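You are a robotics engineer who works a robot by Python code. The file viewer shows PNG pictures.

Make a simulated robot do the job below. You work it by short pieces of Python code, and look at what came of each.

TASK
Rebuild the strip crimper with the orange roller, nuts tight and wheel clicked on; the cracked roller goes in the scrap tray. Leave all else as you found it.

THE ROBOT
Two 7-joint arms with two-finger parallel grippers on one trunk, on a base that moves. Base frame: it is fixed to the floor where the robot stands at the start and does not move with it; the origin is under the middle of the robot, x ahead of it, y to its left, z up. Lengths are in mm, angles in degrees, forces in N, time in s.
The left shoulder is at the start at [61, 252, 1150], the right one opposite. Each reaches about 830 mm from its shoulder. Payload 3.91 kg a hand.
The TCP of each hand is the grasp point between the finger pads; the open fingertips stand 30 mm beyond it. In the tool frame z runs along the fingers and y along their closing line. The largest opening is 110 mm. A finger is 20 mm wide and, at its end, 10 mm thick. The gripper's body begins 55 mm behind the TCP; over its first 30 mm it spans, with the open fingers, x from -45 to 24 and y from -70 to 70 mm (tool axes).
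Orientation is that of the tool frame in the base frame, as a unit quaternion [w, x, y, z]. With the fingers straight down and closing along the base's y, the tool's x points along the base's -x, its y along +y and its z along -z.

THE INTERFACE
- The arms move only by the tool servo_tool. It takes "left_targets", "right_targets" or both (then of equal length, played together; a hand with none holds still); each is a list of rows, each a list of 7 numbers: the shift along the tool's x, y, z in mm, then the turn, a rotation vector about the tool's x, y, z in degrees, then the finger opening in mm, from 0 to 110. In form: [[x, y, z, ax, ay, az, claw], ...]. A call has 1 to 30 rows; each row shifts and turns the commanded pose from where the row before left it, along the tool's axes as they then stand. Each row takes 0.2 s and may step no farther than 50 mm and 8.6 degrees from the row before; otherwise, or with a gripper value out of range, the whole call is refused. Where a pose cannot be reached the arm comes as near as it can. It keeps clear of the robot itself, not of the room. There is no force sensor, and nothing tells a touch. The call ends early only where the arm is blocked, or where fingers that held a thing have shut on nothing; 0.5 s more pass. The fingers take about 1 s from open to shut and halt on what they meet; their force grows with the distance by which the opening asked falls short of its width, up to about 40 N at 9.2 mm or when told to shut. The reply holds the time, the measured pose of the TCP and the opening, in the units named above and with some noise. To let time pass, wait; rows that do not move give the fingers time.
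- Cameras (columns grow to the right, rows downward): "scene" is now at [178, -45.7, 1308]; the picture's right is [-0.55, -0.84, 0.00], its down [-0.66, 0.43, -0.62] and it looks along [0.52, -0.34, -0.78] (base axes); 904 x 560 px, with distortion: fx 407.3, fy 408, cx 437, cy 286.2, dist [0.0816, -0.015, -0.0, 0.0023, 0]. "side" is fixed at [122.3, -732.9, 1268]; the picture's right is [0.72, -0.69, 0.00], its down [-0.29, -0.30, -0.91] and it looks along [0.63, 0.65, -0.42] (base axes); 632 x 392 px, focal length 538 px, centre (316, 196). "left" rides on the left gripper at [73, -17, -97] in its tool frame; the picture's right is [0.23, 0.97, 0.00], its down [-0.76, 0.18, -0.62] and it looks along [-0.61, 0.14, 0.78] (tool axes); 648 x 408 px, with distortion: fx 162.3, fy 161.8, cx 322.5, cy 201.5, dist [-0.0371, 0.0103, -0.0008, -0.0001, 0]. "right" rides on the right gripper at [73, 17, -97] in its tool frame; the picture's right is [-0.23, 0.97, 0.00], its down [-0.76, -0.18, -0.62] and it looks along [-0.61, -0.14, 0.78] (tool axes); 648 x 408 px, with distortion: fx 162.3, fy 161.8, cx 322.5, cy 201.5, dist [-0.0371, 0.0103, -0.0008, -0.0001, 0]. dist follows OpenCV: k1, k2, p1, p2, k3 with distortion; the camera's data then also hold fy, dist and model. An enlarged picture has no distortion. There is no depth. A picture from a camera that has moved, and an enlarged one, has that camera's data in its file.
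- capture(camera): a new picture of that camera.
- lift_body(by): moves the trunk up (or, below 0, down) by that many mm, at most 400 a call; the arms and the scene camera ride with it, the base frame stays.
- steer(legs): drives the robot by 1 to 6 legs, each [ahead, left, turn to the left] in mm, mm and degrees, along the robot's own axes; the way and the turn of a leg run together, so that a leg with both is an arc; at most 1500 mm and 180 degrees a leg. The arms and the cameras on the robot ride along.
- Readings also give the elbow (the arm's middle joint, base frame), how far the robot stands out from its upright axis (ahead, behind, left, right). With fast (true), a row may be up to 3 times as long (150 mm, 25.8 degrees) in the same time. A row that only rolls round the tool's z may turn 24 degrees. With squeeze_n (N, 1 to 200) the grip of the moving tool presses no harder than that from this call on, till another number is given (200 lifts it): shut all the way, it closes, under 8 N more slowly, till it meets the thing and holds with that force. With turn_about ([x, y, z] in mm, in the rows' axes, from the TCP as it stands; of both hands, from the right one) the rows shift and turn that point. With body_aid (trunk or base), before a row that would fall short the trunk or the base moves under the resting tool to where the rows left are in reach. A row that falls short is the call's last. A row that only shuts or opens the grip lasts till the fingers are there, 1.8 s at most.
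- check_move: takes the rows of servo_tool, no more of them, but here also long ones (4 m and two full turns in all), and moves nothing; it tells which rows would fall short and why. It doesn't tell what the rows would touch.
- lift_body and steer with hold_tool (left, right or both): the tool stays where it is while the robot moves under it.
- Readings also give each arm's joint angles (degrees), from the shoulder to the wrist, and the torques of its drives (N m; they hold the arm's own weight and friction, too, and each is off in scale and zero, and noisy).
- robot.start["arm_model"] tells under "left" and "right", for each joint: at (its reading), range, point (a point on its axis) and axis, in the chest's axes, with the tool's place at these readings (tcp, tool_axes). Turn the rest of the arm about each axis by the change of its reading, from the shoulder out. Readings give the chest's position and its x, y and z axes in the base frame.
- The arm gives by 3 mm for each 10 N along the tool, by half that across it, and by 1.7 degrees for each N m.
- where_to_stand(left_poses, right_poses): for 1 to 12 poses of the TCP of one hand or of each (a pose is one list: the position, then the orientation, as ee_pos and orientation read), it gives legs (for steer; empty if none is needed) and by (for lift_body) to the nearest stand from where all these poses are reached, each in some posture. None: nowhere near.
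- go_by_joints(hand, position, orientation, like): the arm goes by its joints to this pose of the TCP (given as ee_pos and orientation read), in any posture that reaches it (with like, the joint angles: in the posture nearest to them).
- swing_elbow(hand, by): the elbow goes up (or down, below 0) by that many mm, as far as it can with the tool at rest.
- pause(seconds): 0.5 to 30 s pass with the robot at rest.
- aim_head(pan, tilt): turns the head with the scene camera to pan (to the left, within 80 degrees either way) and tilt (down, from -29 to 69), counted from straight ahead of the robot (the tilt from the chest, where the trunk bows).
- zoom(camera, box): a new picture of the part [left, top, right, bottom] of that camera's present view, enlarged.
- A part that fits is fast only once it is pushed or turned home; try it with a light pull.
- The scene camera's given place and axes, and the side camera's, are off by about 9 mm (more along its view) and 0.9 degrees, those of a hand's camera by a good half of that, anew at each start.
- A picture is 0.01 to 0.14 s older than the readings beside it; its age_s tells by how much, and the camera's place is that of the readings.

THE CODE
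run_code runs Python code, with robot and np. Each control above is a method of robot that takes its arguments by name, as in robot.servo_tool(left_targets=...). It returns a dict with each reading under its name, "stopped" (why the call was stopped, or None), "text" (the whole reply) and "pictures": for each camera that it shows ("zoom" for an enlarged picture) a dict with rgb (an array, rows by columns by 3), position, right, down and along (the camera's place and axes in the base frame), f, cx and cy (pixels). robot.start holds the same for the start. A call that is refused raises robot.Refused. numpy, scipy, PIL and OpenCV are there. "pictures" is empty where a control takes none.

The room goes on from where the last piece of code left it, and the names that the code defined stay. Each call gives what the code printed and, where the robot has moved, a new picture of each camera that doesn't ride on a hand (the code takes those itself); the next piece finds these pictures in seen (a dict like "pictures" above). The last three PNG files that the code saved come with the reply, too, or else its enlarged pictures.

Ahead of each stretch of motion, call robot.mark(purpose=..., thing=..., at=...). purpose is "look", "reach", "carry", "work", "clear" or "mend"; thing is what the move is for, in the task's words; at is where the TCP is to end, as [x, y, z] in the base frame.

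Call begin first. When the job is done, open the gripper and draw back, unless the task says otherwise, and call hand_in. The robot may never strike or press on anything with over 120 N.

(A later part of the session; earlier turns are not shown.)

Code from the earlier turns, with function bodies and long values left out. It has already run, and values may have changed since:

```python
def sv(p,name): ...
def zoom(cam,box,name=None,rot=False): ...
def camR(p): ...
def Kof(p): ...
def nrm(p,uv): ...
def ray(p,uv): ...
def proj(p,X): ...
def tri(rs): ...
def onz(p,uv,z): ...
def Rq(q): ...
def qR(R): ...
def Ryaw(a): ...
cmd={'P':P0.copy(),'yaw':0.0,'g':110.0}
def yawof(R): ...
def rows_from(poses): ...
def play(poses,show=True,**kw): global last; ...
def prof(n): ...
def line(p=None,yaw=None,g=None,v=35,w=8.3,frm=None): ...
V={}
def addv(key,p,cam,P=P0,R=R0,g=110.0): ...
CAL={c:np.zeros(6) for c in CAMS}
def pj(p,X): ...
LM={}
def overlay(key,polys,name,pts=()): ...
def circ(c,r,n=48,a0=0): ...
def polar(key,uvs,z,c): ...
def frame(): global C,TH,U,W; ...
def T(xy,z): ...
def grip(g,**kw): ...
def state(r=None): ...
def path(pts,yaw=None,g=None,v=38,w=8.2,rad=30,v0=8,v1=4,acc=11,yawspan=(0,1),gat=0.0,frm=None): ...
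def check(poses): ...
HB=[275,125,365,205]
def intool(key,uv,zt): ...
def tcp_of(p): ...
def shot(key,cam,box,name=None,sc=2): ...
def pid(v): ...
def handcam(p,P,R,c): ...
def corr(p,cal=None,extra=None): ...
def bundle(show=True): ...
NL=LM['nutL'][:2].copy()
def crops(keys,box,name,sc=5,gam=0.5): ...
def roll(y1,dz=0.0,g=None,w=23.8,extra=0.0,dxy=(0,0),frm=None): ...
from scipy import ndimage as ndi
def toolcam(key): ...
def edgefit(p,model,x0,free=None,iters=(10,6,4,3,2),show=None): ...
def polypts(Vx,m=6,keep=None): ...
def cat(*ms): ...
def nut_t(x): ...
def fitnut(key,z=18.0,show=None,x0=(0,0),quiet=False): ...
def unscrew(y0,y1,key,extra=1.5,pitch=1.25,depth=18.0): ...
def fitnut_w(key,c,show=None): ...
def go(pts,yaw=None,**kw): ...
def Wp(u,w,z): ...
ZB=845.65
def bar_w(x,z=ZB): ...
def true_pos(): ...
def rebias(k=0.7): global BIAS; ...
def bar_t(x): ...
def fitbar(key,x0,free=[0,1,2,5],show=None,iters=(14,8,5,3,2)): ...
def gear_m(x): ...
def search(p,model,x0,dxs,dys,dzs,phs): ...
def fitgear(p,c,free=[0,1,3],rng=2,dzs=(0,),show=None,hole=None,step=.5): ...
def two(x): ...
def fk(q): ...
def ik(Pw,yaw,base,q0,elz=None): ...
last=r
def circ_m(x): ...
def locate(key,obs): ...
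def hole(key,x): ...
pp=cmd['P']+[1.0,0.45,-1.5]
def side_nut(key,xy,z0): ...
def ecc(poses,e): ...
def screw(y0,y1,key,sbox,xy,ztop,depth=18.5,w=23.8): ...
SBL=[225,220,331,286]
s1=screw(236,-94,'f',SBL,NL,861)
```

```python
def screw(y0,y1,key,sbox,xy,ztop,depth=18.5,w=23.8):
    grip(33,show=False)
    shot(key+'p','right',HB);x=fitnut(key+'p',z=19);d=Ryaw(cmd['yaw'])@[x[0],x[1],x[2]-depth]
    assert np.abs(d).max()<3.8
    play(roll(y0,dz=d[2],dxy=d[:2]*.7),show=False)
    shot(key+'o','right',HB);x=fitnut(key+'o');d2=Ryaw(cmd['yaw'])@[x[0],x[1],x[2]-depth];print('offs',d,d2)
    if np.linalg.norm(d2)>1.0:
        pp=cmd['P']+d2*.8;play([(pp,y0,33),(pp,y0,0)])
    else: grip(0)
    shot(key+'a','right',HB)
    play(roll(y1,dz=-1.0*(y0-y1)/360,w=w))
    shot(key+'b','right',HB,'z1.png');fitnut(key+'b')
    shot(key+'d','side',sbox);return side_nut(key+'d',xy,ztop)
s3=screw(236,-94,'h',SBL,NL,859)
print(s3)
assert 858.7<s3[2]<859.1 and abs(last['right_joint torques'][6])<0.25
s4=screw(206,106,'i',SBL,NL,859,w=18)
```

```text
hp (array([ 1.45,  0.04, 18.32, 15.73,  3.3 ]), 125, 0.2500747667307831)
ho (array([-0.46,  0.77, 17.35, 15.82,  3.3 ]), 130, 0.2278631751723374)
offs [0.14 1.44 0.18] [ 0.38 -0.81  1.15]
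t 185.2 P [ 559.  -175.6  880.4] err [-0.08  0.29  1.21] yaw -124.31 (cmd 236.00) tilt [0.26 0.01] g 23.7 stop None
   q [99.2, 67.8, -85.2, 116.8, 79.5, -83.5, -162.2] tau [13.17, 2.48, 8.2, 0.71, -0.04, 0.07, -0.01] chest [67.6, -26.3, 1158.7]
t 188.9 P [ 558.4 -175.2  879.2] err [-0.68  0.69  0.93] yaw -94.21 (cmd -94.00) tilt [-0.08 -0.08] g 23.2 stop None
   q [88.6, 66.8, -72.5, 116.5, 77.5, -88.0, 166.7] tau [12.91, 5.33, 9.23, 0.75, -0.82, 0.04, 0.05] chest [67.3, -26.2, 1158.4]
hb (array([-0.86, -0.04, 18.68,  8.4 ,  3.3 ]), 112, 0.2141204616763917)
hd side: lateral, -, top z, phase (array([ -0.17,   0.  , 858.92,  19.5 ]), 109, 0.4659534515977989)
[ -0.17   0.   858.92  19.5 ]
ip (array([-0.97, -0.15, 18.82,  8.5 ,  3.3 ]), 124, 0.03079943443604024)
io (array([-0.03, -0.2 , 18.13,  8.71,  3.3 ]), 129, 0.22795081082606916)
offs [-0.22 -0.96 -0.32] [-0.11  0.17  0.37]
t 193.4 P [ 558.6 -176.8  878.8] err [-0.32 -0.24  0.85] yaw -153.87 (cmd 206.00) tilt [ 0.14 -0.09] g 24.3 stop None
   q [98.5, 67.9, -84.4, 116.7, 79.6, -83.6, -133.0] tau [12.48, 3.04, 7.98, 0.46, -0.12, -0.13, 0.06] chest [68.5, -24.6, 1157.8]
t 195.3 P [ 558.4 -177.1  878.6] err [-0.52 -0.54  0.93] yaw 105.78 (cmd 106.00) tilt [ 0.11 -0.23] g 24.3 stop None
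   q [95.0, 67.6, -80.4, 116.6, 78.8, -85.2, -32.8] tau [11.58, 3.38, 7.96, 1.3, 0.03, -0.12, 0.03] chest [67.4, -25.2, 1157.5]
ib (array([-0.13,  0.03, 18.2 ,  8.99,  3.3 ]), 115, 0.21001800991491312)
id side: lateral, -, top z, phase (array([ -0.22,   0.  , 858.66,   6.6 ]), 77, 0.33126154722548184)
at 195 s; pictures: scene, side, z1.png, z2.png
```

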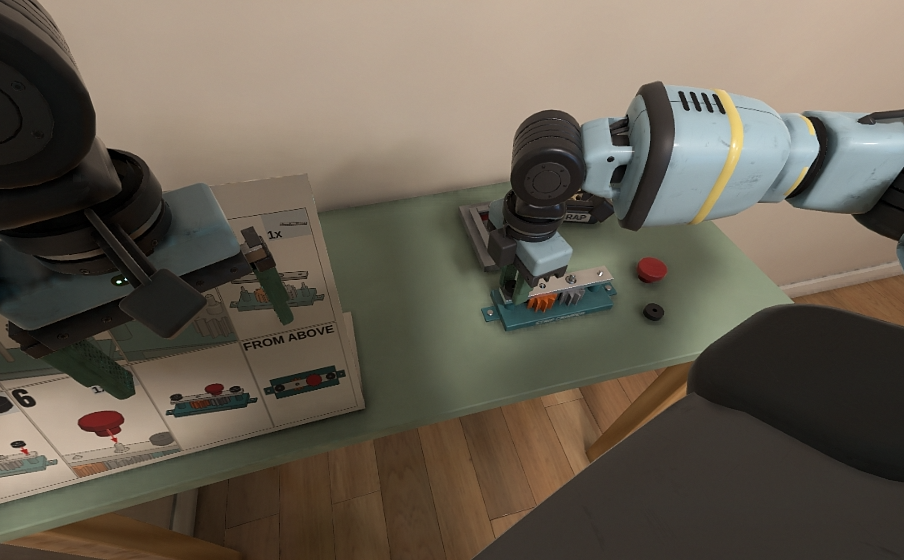

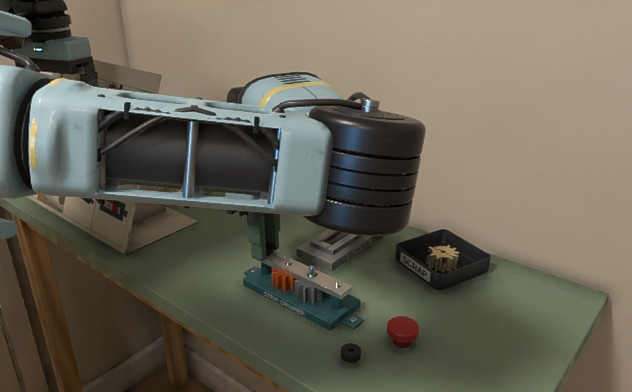

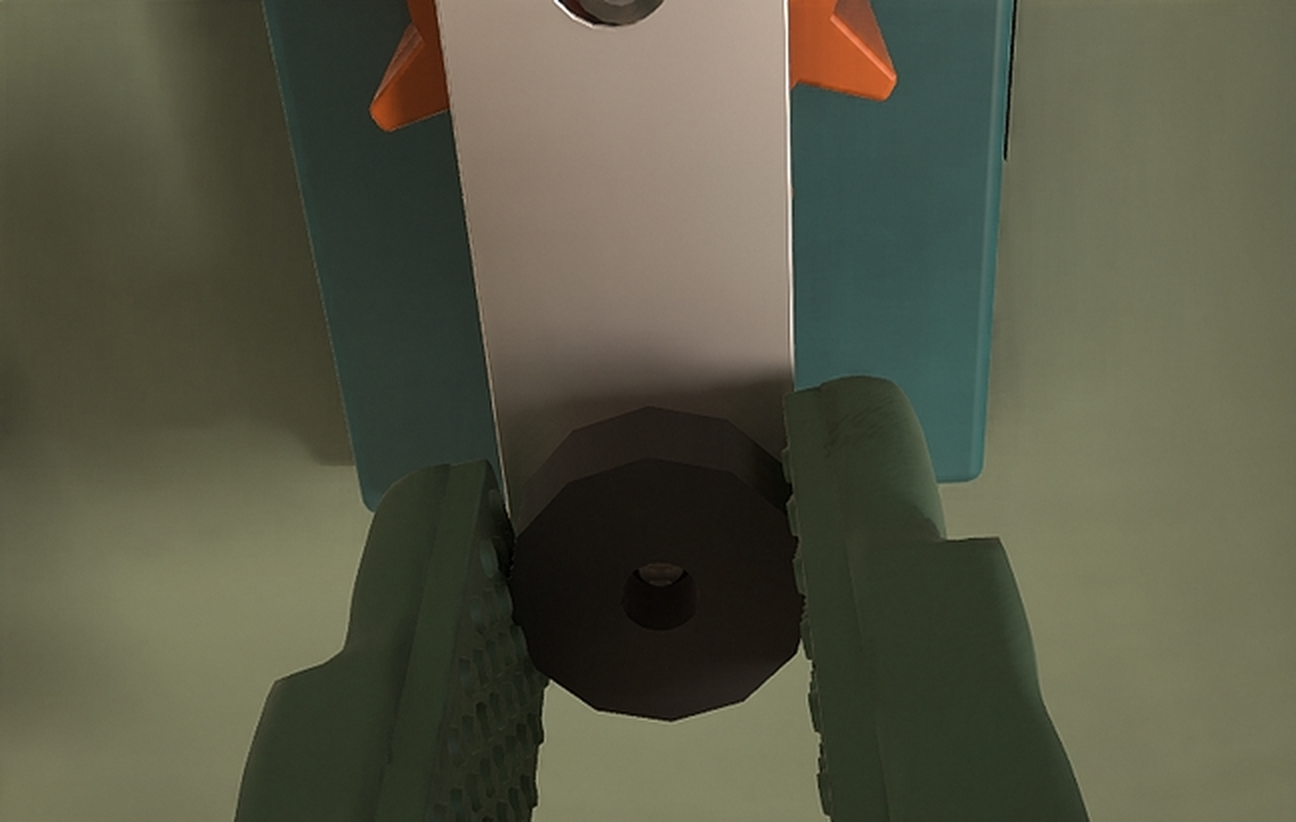

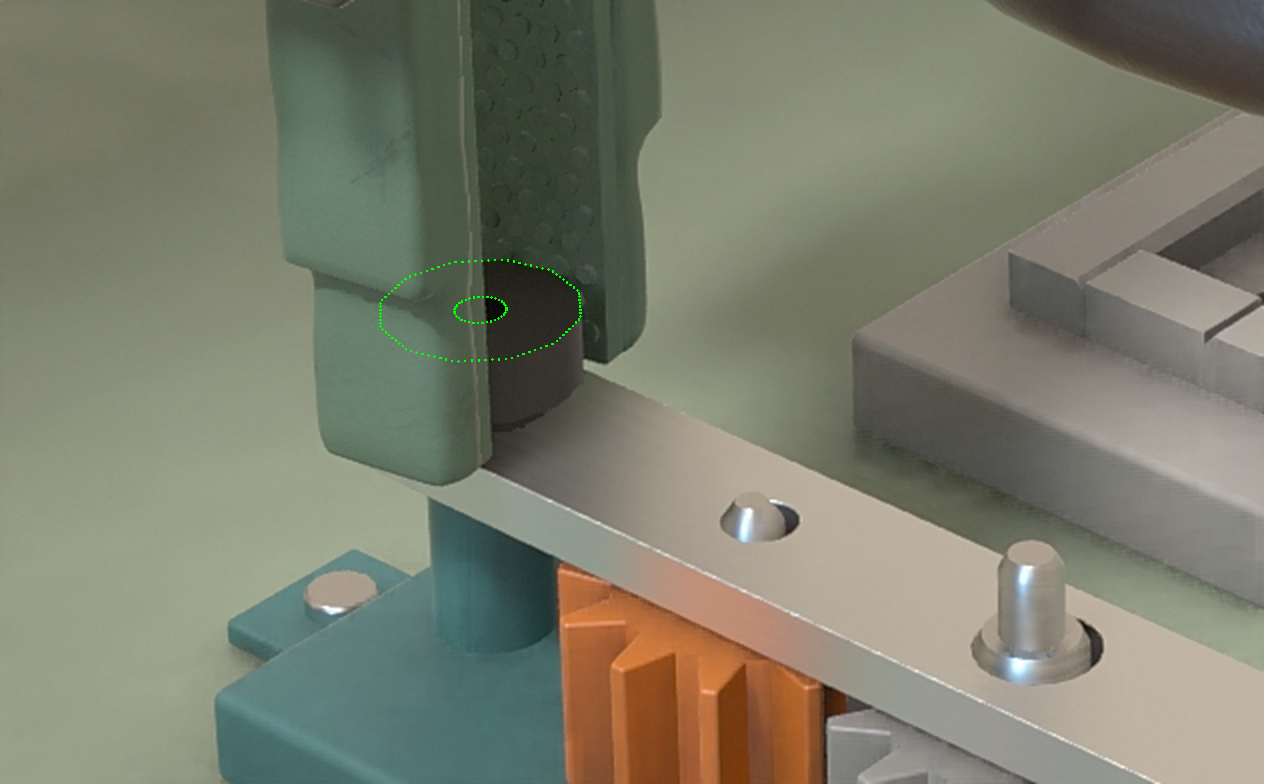

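```python
def snug(key,ph0,step=15,n=6):
    for i in range(n):
        play([(cmd['P'].copy(),cmd['yaw']-step*k,0) for k in(.5,1)])
        shot(key+str(i),'right',HB,'z1.png');x=fitnut(key+str(i));slip=(x[3]-ph0+15)%30-15;print('slip',slip,'tau7',last['right_joint torques'][6])
        if abs(last['right_joint torques'][6])>0.3 or abs(slip)>4: break
snug('j',8.99)
shot('jd','side',SBL);side_nut('jd',NL,859)
```

```text
t 196.0 P [ 558.4 -177.1  878.5] err [-0.52 -0.54  0.83] yaw 90.81 (cmd 91.00) tilt [ 0.   -0.16] g 24.3 stop None
   q [94.0, 67.5, -79.2, 116.5, 78.6, -85.6, -18.0] tau [12.03, 3.3, 8.5, 1.1, -0.08, -0.01, 0.03] chest [67.3, -25.3, 1157.5]
j0 (array([-0.13,  0.02, 18.21,  9.02,  3.3 ]), 112, 0.230773024506365)
slip 0.031051125727687534 tau7 0.03
t 196.7 P [ 558.3 -177.1  878.5] err [-0.62 -0.54  0.83] yaw 76.03 (cmd 76.00) tilt [-0.18 -0.14] g 24.3 stop None
   q [94.4, 67.5, -79.8, 116.5, 78.7, -85.4, -3.1] tau [11.67, 4.28, 8.4, 1.2, -0.07, 0.11, 0.09] chest [67.3, -25.4, 1157.6]
j1 (array([-0.11,  0.03, 18.18,  9.21,  3.3 ]), 113, 0.2498484380293256)
slip 0.22172480012980778 tau7 0.09
t 197.4 P [ 558.2 -177.1  878.5] err [-0.72 -0.54  0.83] yaw 61.34 (cmd 61.00) tilt [-0.14 -0.22] g 24.3 stop None
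   q [93.4, 67.5, -78.6, 116.5, 78.5, -85.8, 11.5] tau [12.65, 4.34, 9.17, 1.09, 0.12, 0.06, 0.26] chest [67.5, -25.3, 1157.6]
j2 (array([-0.12,  0.02, 18.19,  9.12,  3.3 ]), 109, 0.24136393184871266)
slip 0.1255042620951876 tau7 0.26
t 198.2 P [ 558.2 -177.   878.5] err [-0.72 -0.44  0.83] yaw 46.77 (cmd 46.00) tilt [-0.16 -0.2 ] g 24.3 stop None
   q [92.4, 67.4, -77.4, 116.5, 78.3, -86.2, 25.9] tau [11.9, 4.55, 8.74, 0.67, 0.18, 0.23, 0.28] chest [67.3, -25.3, 1157.7]
j3 (array([-0.08,  0.03, 18.15,  9.08,  3.3 ]), 116, 0.25564333253803184)
slip 0.08820073973360998 tau7 0.28
t 198.9 P [ 558.4 -176.8  878.5] err [-0.52 -0.24  0.83] yaw 31.58 (cmd 31.00) tilt [-0.19 -0.17] g 24.8 stop None
   q [93.3, 67.5, -78.5, 116.4, 78.6, -85.8, 41.1] tau [12.16, 4.29, 8.73, 0.16, -0.3, -0.11, 0.3] chest [67.2, -25.2, 1157.4]
j4 (array([ 0.24,  0.02, 18.14, 26.9 ,  3.3 ]), 123, 0.2466456249347915)
slip -12.085665581473776 tau7 0.3
jd side: lateral, -, top z, phase (array([ -0.23,   0.  , 858.53,   5.54]), 108, 0.31587684658398163)
at 199 s; pictures: scene, side, z1.png, z2.png
```

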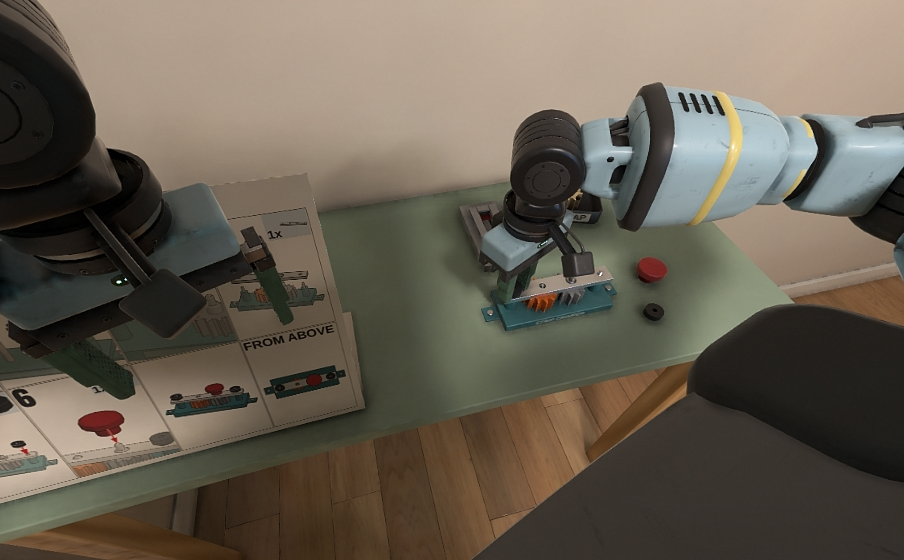

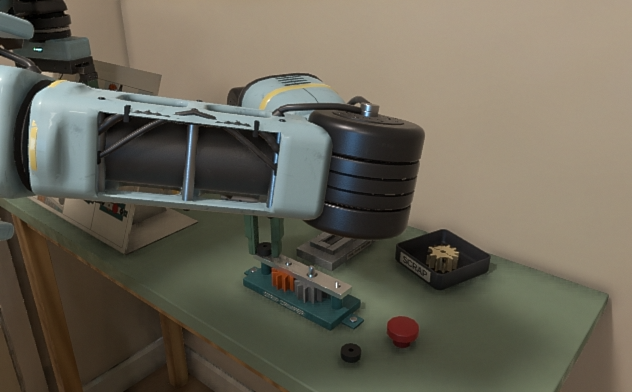

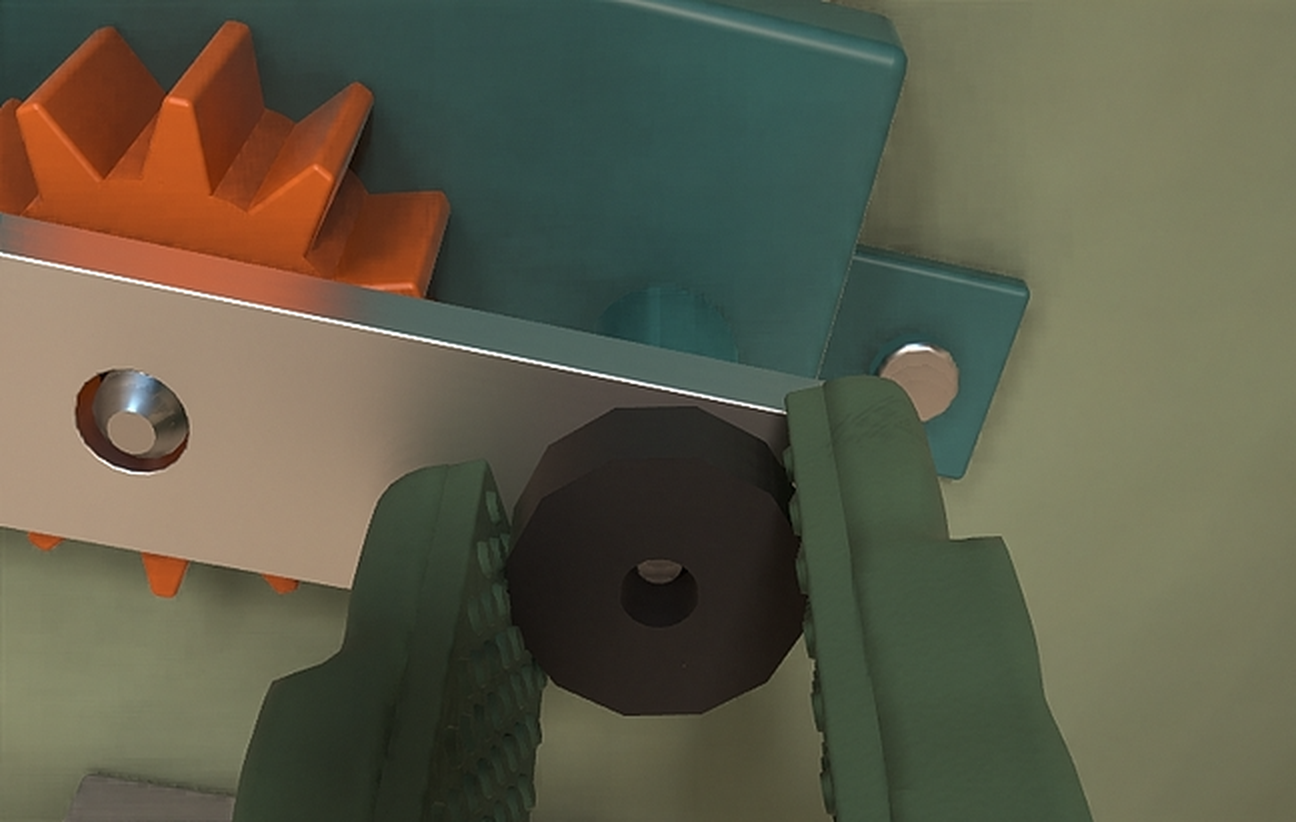

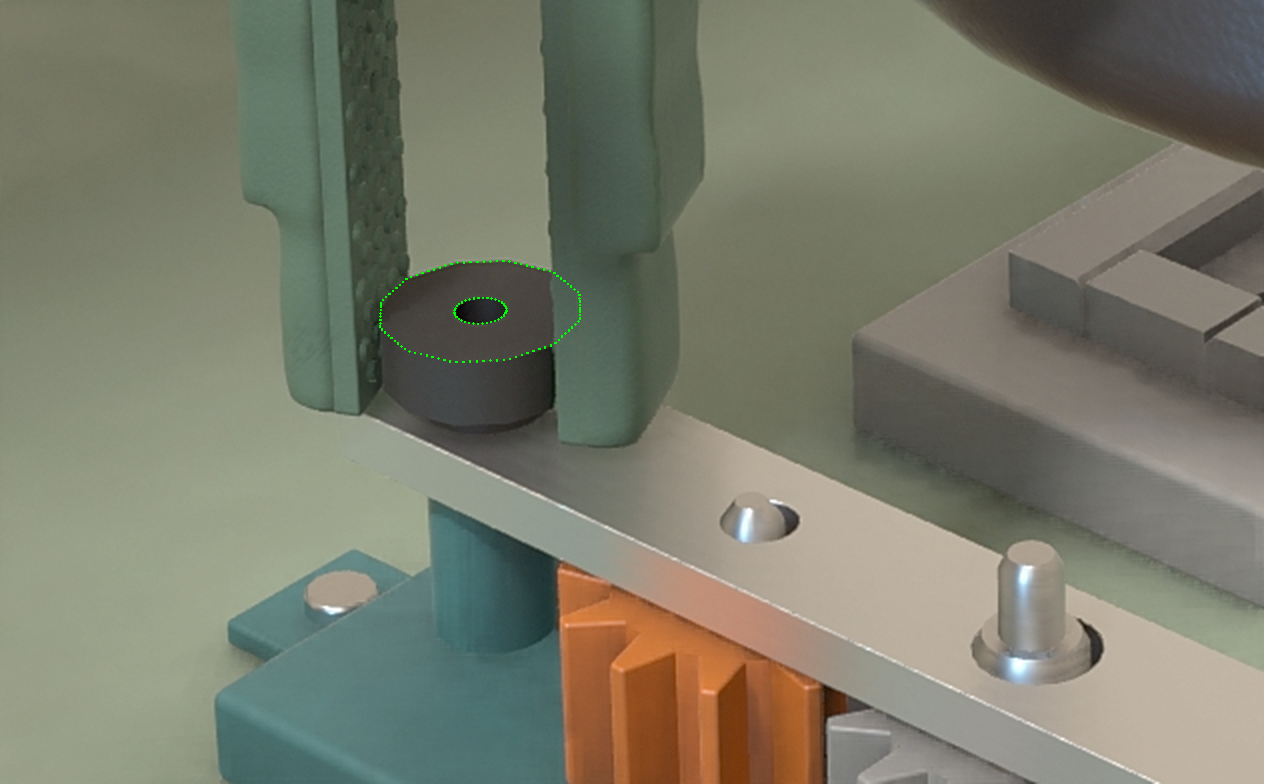

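```python
snug('k',26.9,step=15,n=1)
shot('kd','side',SBL);side_nut('kd',NL,859)
```

```text
t 199.6 P [ 559.7 -175.5  876.8] err [ 0.78  1.06 -0.87] yaw 15.74 (cmd 16.00) tilt [ 0.24 -0.08] g 23.3 stop None
   q [92.3, 67.3, -77.2, 116.4, 78.0, -86.1, 57.0] tau [11.19, 4.27, 7.82, 0.39, -0.18, -0.2, -0.02] chest [67.1, -25.0, 1157.5]
k0 (array([ 1.08, -0.05, 18.46, 11.36,  3.3 ]), 116, 0.23728972453040909)
slip 14.456069489175619 tau7 -0.02
kd side: lateral, -, top z, phase (array([ -0.28,   0.  , 858.54,   5.1 ]), 97, 0.2647845916047695)
at 200 s; pictures: scene, side, z1.png, z2.png
```

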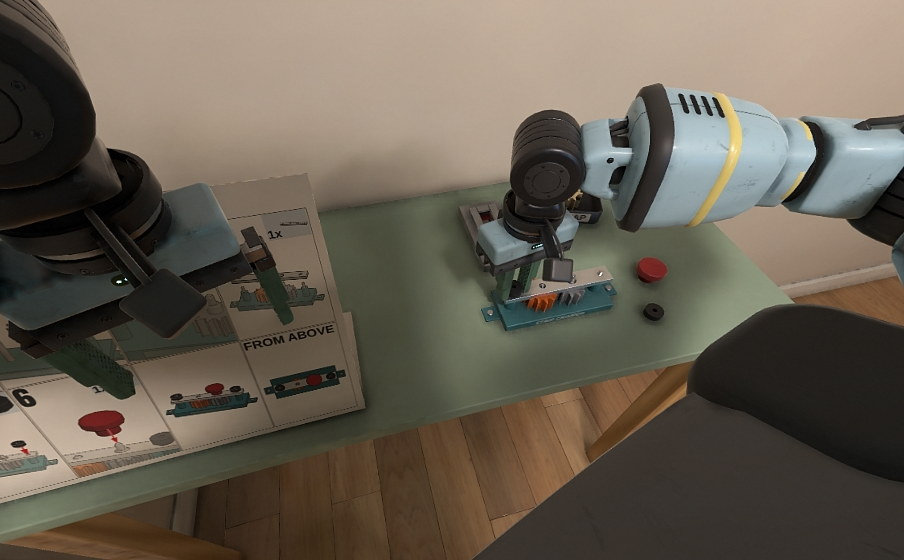

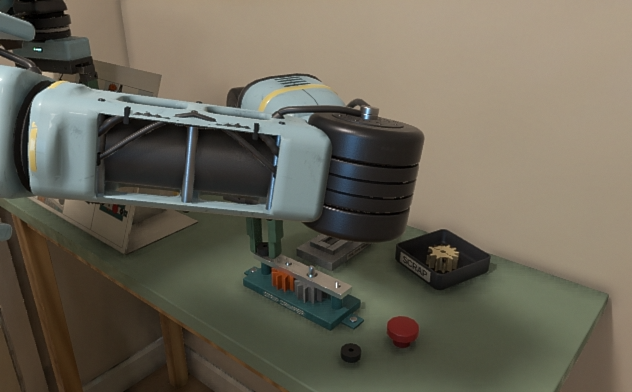

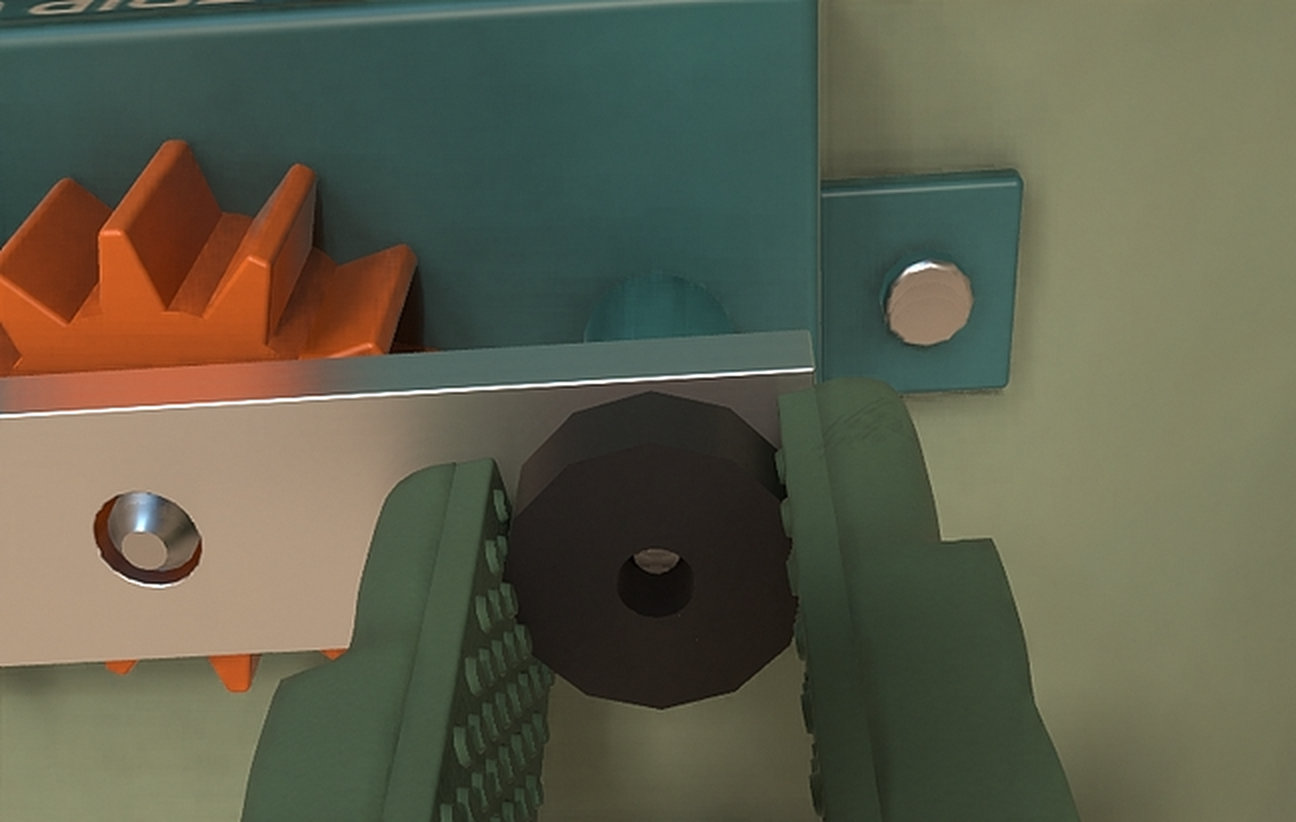

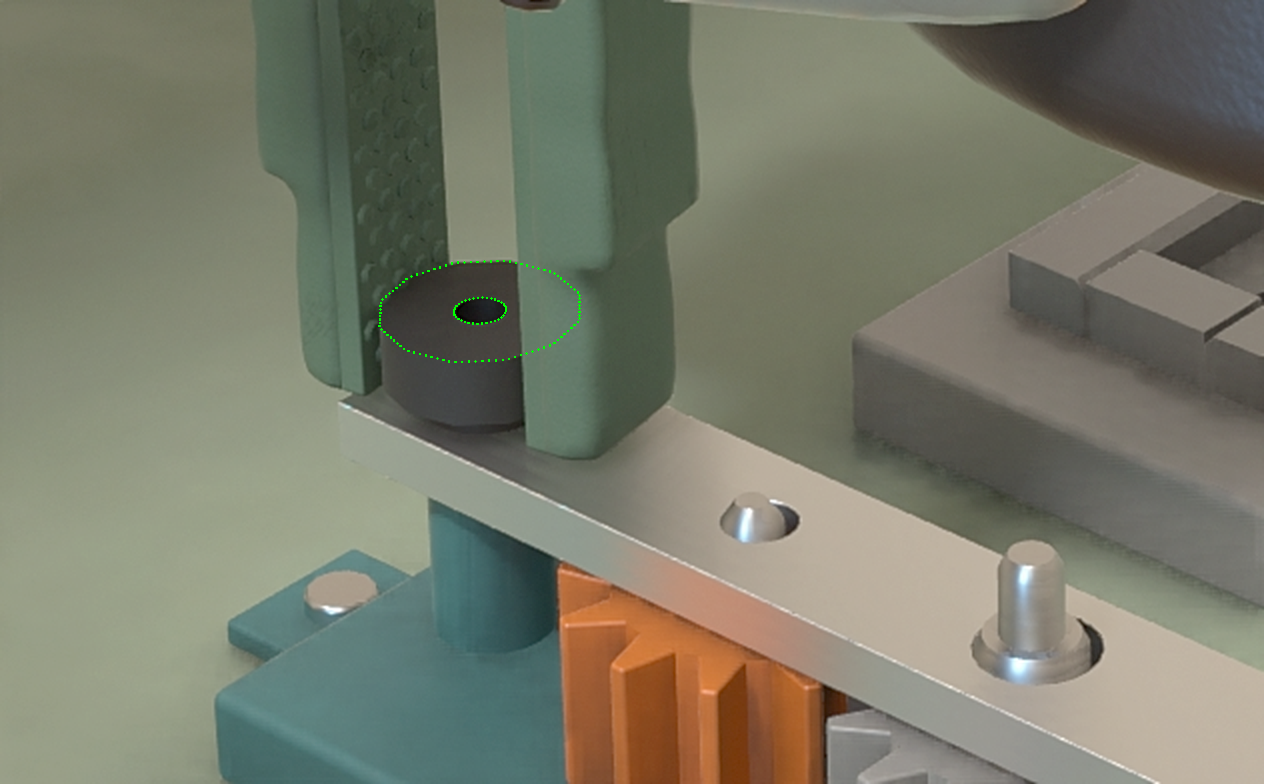

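```python
robot.mark(purpose='clear',thing='left nut',at=[*NL,900])
r=grip(38);rebias(.5)
BIAS=np.array([-0.5,0.2,0.3])
RN_=np.array([521.9,-385.3])
robot.mark(purpose='reach',thing='right nut',at=[*RN_,831])
r=go([T(NL,903),T(RN_,903),T(RN_,835)],yaw=147.4,rad=28,v0=8,v1=4,yawspan=(.05,.92));rebias()
shot('l1','right',HB);x=fitnut('l1',z=22.5,show='z1.png')
SBR=[285,250,391,316]
shot('ld','side',SBR,'z2.png')
```

```text
t 200.2 P [ 559.7 -175.6  876.3] err [ 0.78  0.96 -1.37] yaw 15.98 (cmd 16.00) tilt [ 0.24 -0.08] g 38.4 stop None
   q [92.2, 67.3, -77.2, 116.5, 78.0, -86.1, 56.7] tau [11.64, 4.75, 7.77, 1.37, -0.1, 0.05, -0.03] chest [67.4, -25.2, 1157.4]
true [ 560.09 -175.92  876.71] e [ 1.16  0.64 -0.96] BIAS [-0.36  0.85 -0.1 ]
t 204.6 P [ 522.7 -383.4  835.6] err [0.3 2.1 0.9] yaw 147.48 (cmd 147.40) tilt [0.25 0.05] g 38.4 stop None
   q [84.7, 98.6, -86.1, 117.8, 80.9, -64.2, -102.0] tau [4.54, 7.85, 7.36, 0.32, -0.09, 0.02, 0.07] chest [67.4, -25.2, 1157.4]
true [ 523.46 -383.76  835.49] e [1.06 1.74 0.79] BIAS [0.59 1.28 0.64]
l1 (array([-0.08,  1.44, 22.64, 15.18,  3.3 ]), 128, 0.24445344425025484)
at 205 s; pictures: scene, side, z1.png, z2.png
```

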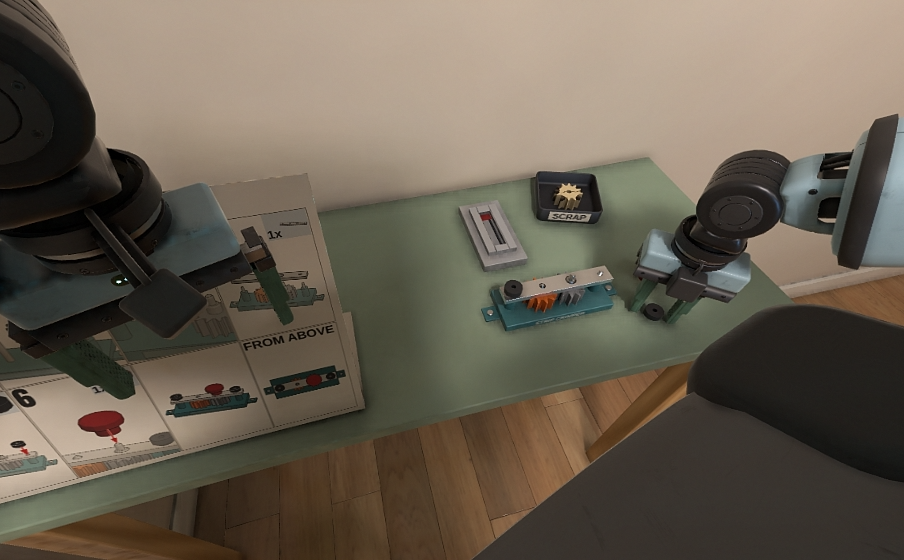

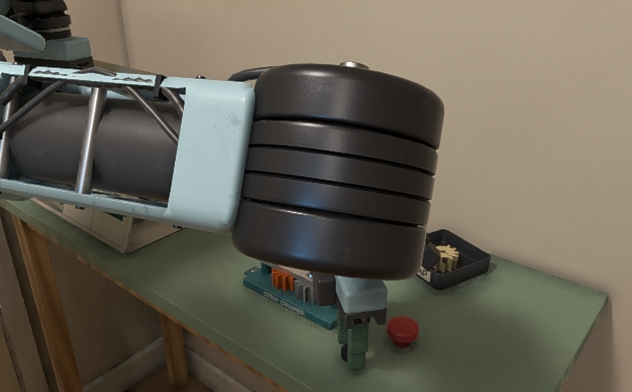

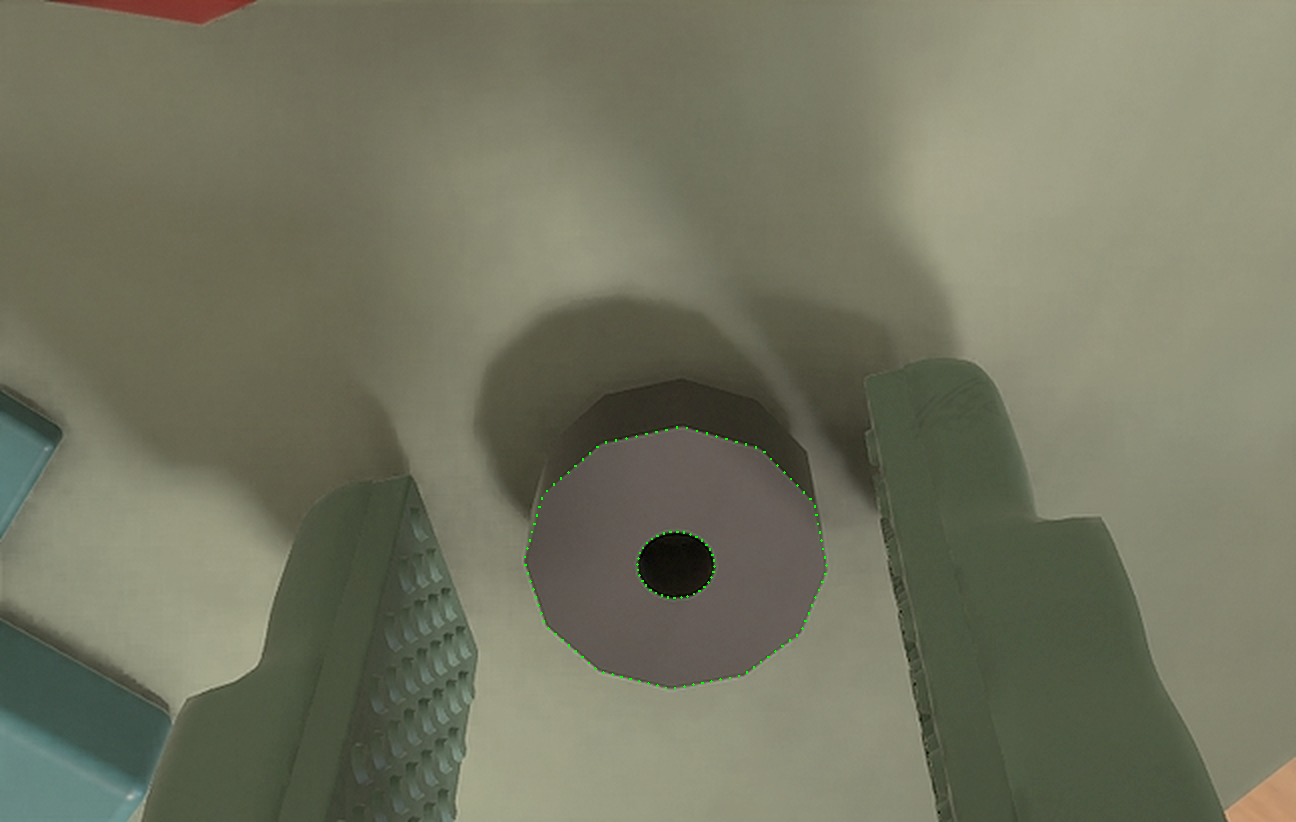

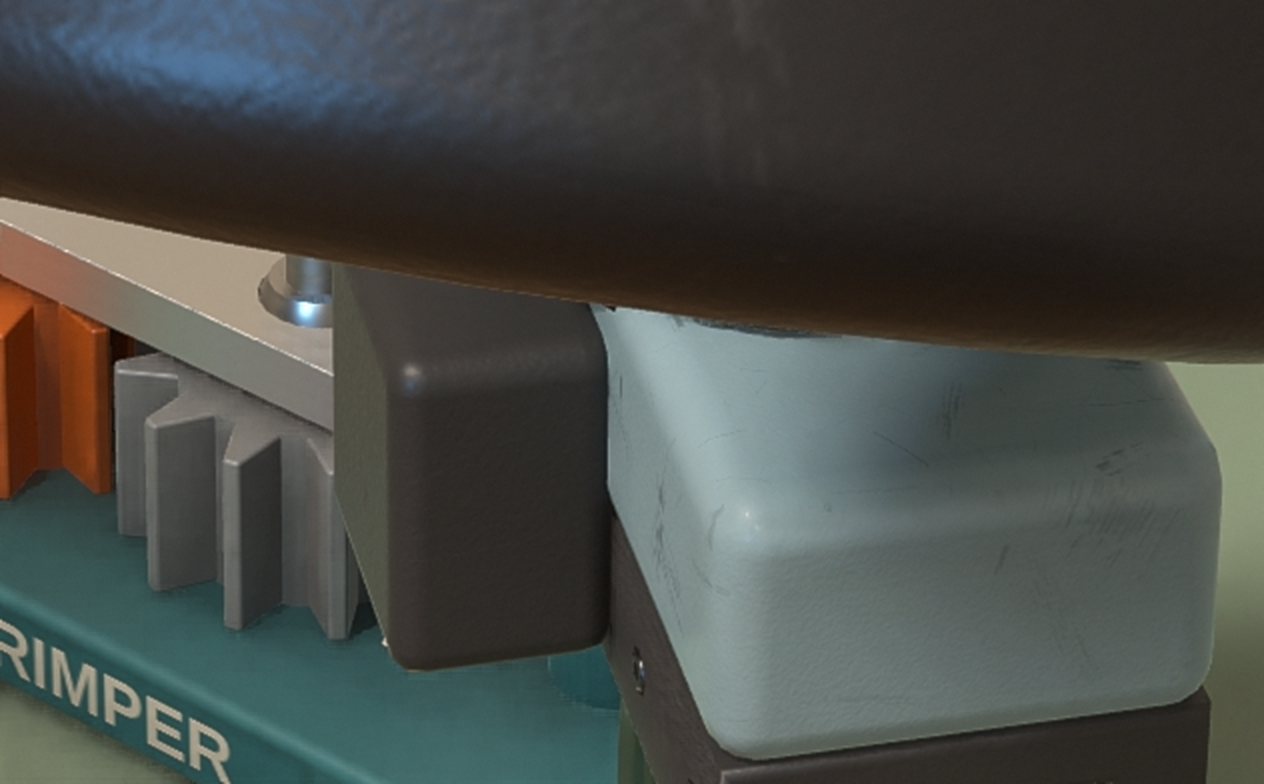

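```python
pp=cmd['P']+Ryaw(cmd['yaw'])@[x[0],x[1],x[2]-18.7]
r=play([(pp,cmd['yaw'],34),(pp,cmd['yaw'],0)])
shot('l2','right',HB);xn=fitnut('l2',z=18.8)
NR=(LM['nutR'][:2]+LM['studR'][:2])/2
robot.mark(purpose='carry',thing='right nut',at=[*NR,882])
BIAS=np.array([0.1,0.7,0.4])
tp=np.array([*NR,0])-Ryaw(210)@[xn[0],xn[1],0]
r=go([cmd['P']+[0,0,70],T(tp,903),T(tp,888.5)],yaw=210,rad=25,v0=8,v1=3,acc=8,yawspan=(.08,.9));rebias()
shot('l3','right',HB,'z1.png');xn=fitnut('l3',z=18.8)
SBR=[285,250,391,316]
shot('ld2','side',SBR,'z2.png')
shot('ls2','scene',[530,230,660,315],'z3.png',sc=1.5)
```

```text
t 205.4 P [ 521.5 -385.   832.8] err [-0.06  1.67  2.04] yaw 147.48 (cmd 147.40) tilt [0.36 0.01] g 23.8 stop None
   q [84.3, 98.7, -86.3, 117.8, 80.6, -63.6, -101.9] tau [4.61, 7.5, 6.6, -0.07, 0.0, -0.18, -0.07] chest [67.3, -25.1, 1157.4]
l2 (array([ 0.59,  0.06, 19.9 , 15.08,  3.3 ]), 117, 0.24356403144642327)
t 208.0 P [ 574.  -312.   889.1] err [1.04 0.52 1.  ] yaw -150.20 (cmd 210.00) tilt [0.05 0.25] g 23.8 stop None
   q [89.1, 87.0, -74.9, 114.4, 84.1, -80.0, -157.9] tau [8.3, 6.31, 8.0, 0.15, -0.05, 0.12, -0.01] chest [67.3, -25.1, 1156.6]
true [ 573.56 -312.03  888.65] e [0.6  0.49 0.55] BIAS [0.45 0.55 0.51]
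l3 (array([ 0.58,  0.05, 19.95, 14.85,  3.3 ]), 112, 0.23540260370932442)
at 208 s; pictures: scene, side, z1.png, z2.png, z3.png
```

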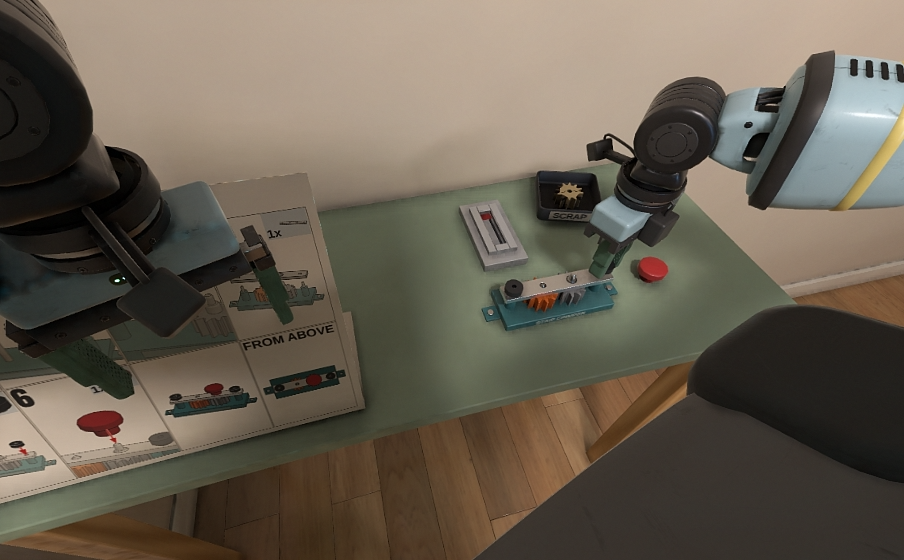

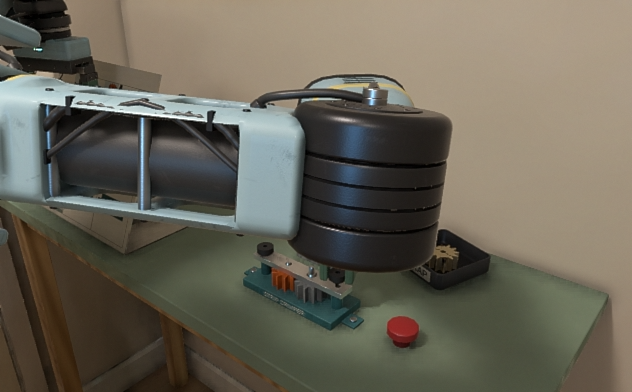

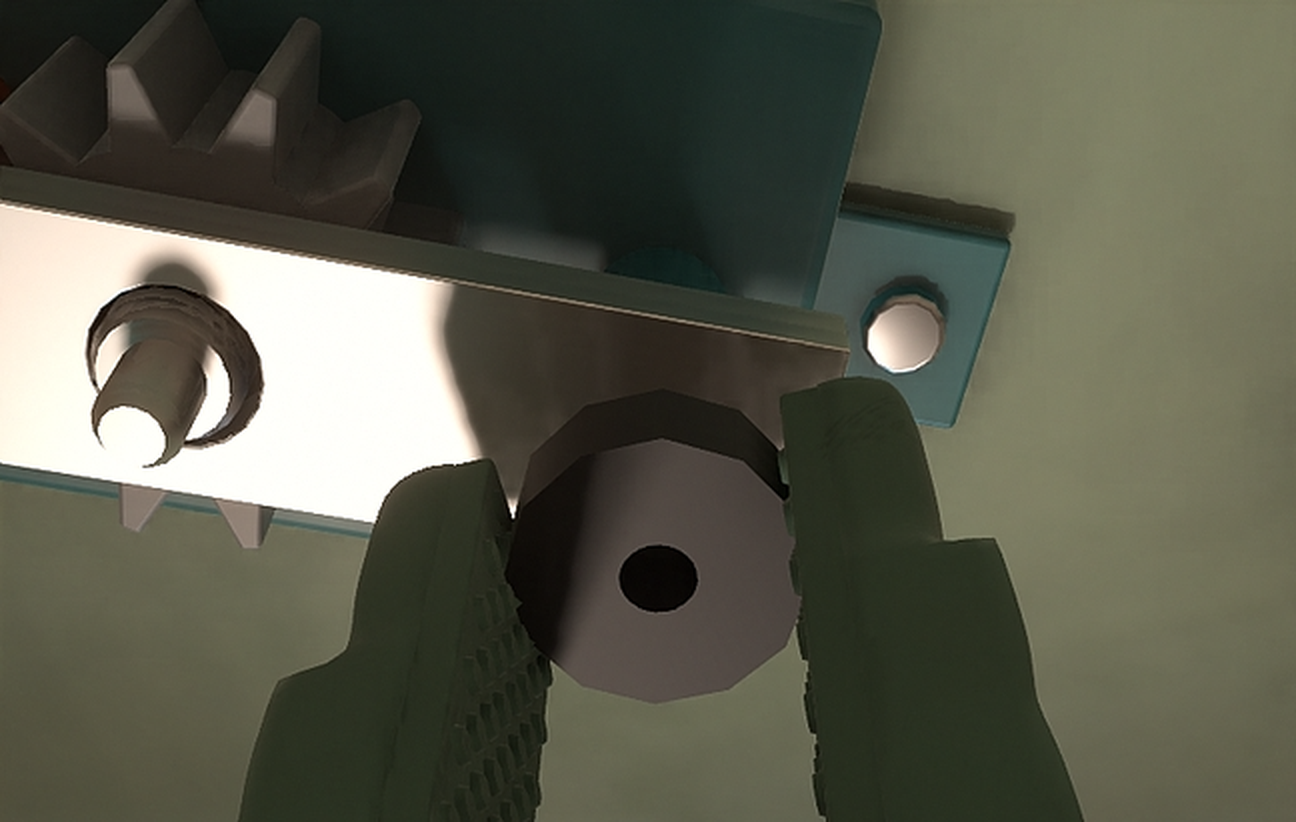

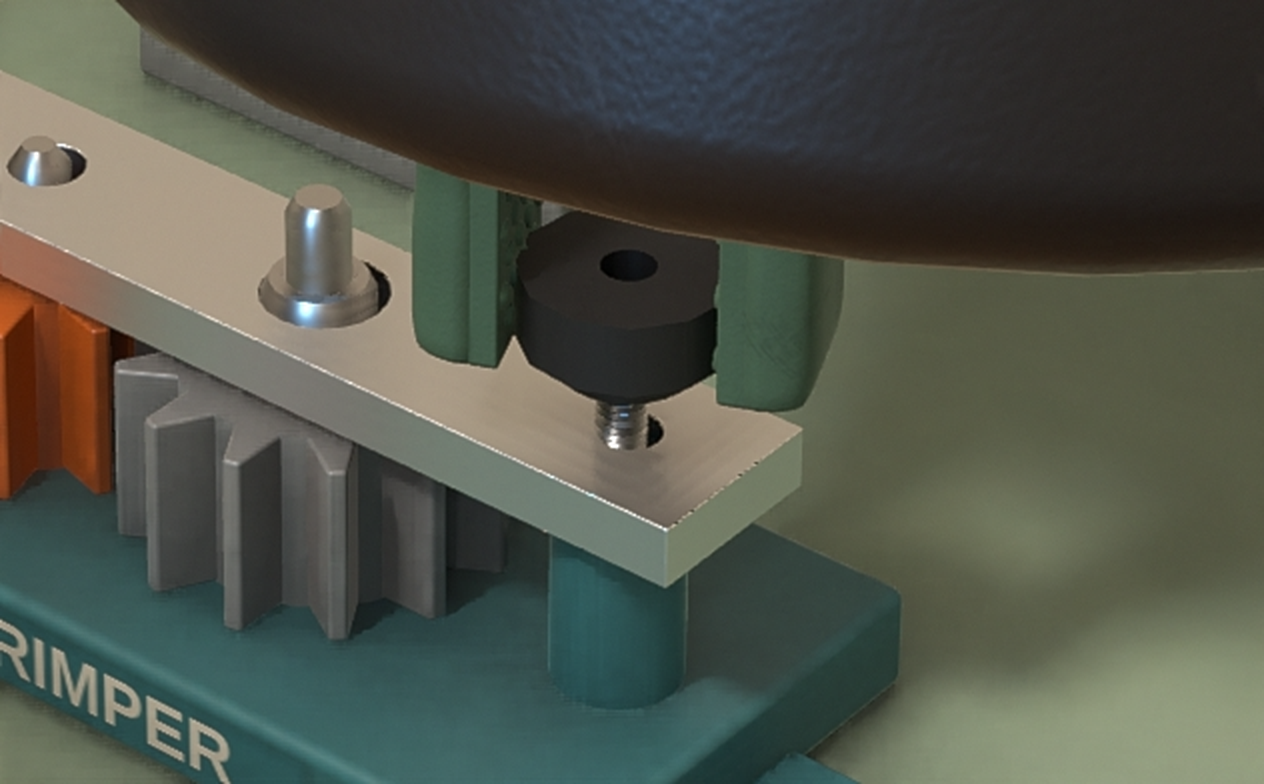

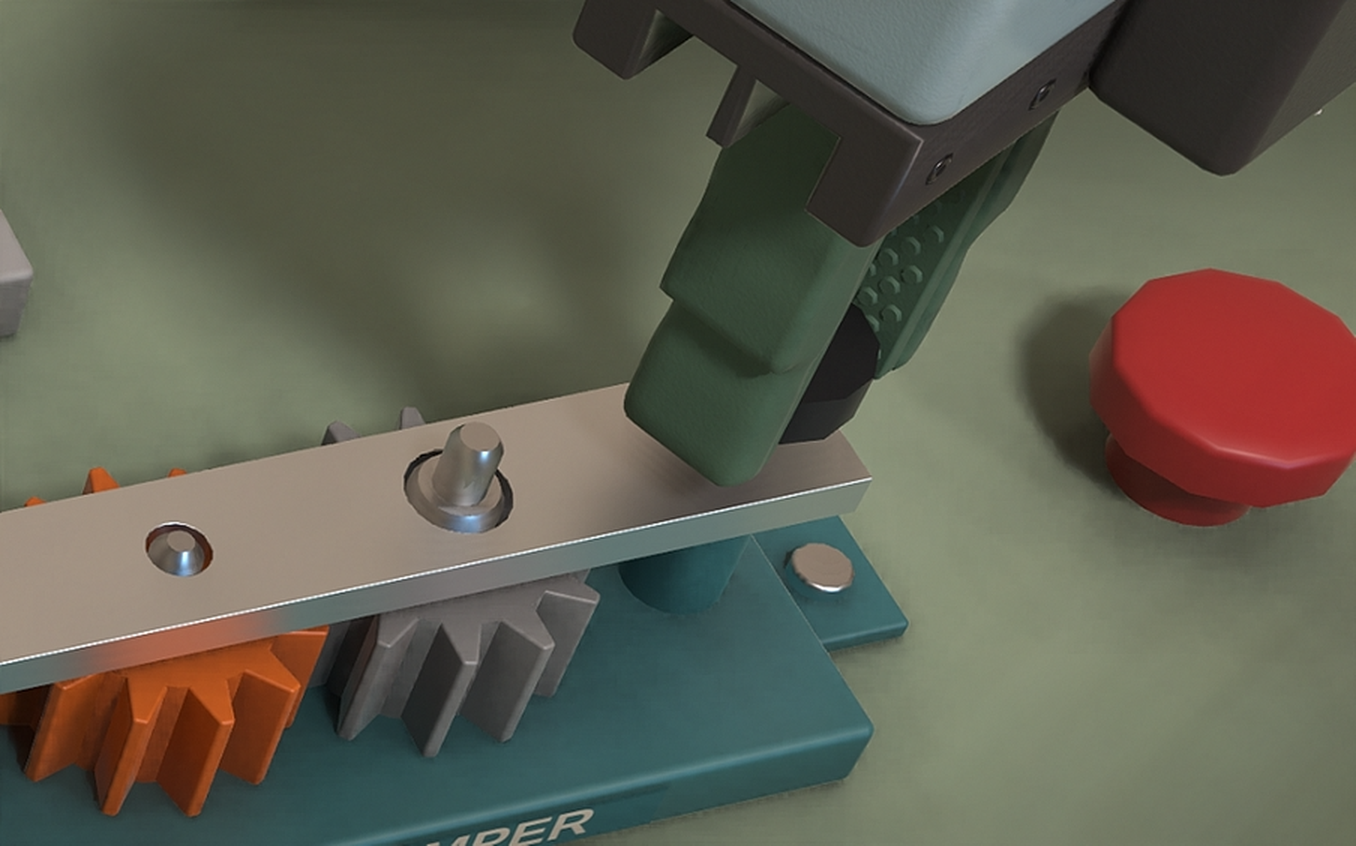

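```python
P,R=locate('l3',[('scrR',(903,338)),('shaft',(131,436))])
N=P+R@xn[:3];print('nut by hand',N,'stud',NR)
hc=handcam(V['l3'],P,R,CAL['right']);sd=corr(V['ld2'])
print('tri',tri([ray(hc,hole('l3',xn)),ray(sd,(629,265))]))
print('stud base px',pj(sd,[*NR,ZB]),(621,434),'shaft',pj(sd,LM['shaft']),pj(sd,LM['shaft2']),(319,196),'pin',pj(sd,LM['pin']),(40,144))
P2,R2=locate('Ib',[('scrR',(922,332)),('shaft',(113,567))]);x2=fitnut('Ib',z=17);print('ref on stud',P2+R2@x2[:3])
```

```text
pose [ 574.34 -312.42  889.17    0.01   -0.01    0.01] res [-0.02 -0.19  0.02  0.14  0.1  -0.08  0.13]
nut by hand [ 574.88 -312.1   869.22] stud [ 573.6  -311.58]
tri (array([ 574.19, -312.18,  868.2 ]), [0.12, 0.12])
stud base px [619.37 431.85] (621, 434) shaft [318.89 197.97] [316.96 196.47] (319, 196) pin [ 38.6  144.68] (40, 144)
pose [ 574.17 -312.09  879.56    0.     -0.      0.  ] res [-0.   -0.02  0.    0.01  0.01 -0.01  0.01]
Ib (array([ 0.12,  0.03, 17.03, 10.23,  3.3 ]), 120, 0.04166688706967911)
ref on stud [ 574.28 -312.08  862.52]
at 208 s; pictures: none, as the robot has not moved
```

```python
pp=cmd['P']+[-0.55,0.2,-0.6]
r=play([(pp,cmd['yaw'],0)]+[(pp-[0,0,d],cmd['yaw'],0) for d in(1.4,2.9,4.4,5.9)]);rebias()
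shot('m1','right',HB,'z1.png');xn=fitnut('m1',z=19.5)
def side_nut(key,xy,z0,save=True):
    p=corr(V[key]);best=None;v=np.array(xy)-p['position'][:2];v/=np.linalg.norm(v)
    def m(x): return nut_t(np.r_[xy[0]+v[1]*x[0],xy[1]-v[0]*x[0],x[2],x[3],3.3])
    g_=ndi.gaussian_gradient_magnitude(np.sqrt(p['rgb'].mean(2)+4),1.5)
    for z in np.arange(z0-3,z0+3.1,1.):
        for ph in(0,10,20):
            o=edgefit(p,m,[0,0,z,ph],free=[0,2,3],iters=(5,3));uv=pj(p,m(o[0])[0]).astype(int)
            s=np.minimum(g_[uv[:,1],uv[:,0]],.2).sum()
            if best is None or s>best[0]: best=(s,o)
    o=edgefit(p,m,best[1][0],free=[0,2,3],iters=(3,2),show='z2.png' if save else None);print(key,'side: lateral, -, top z, phase',o);return o[0]
side_nut('Cd',NR,859,False)
shot('md','side',SBR);side_nut('md',NR,864)
```

```text
t 209.2 P [ 573.4 -312.   883.2] err [0.99 0.32 1.6 ] yaw -150.34 (cmd 210.00) tilt [0.05 0.25] g 23.6 stop None
   q [88.5, 86.9, -75.2, 114.3, 83.6, -79.1, -157.7] tau [7.18, 6.05, 7.56, -0.05, -0.14, 0.12, -0.12] chest [67.1, -25.1, 1156.6]
true [ 573.32 -311.87  883.58] e [0.91 0.46 1.98] BIAS [0.77 0.49 1.54]
m1 (array([ 0.72,  0.04, 20.15, 13.26,  3.3 ]), 115, 0.23702790900639625)
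Cd side: lateral, -, top z, phase (array([  0.17,   0.  , 858.57,   5.61]), 126, 0.2654853286060557)
md side: lateral, -, top z, phase (array([  0.16,   0.  , 862.62,  16.01]), 113, 0.35099431493892663)
at 209 s; pictures: scene, side, z1.png, z2.png
```

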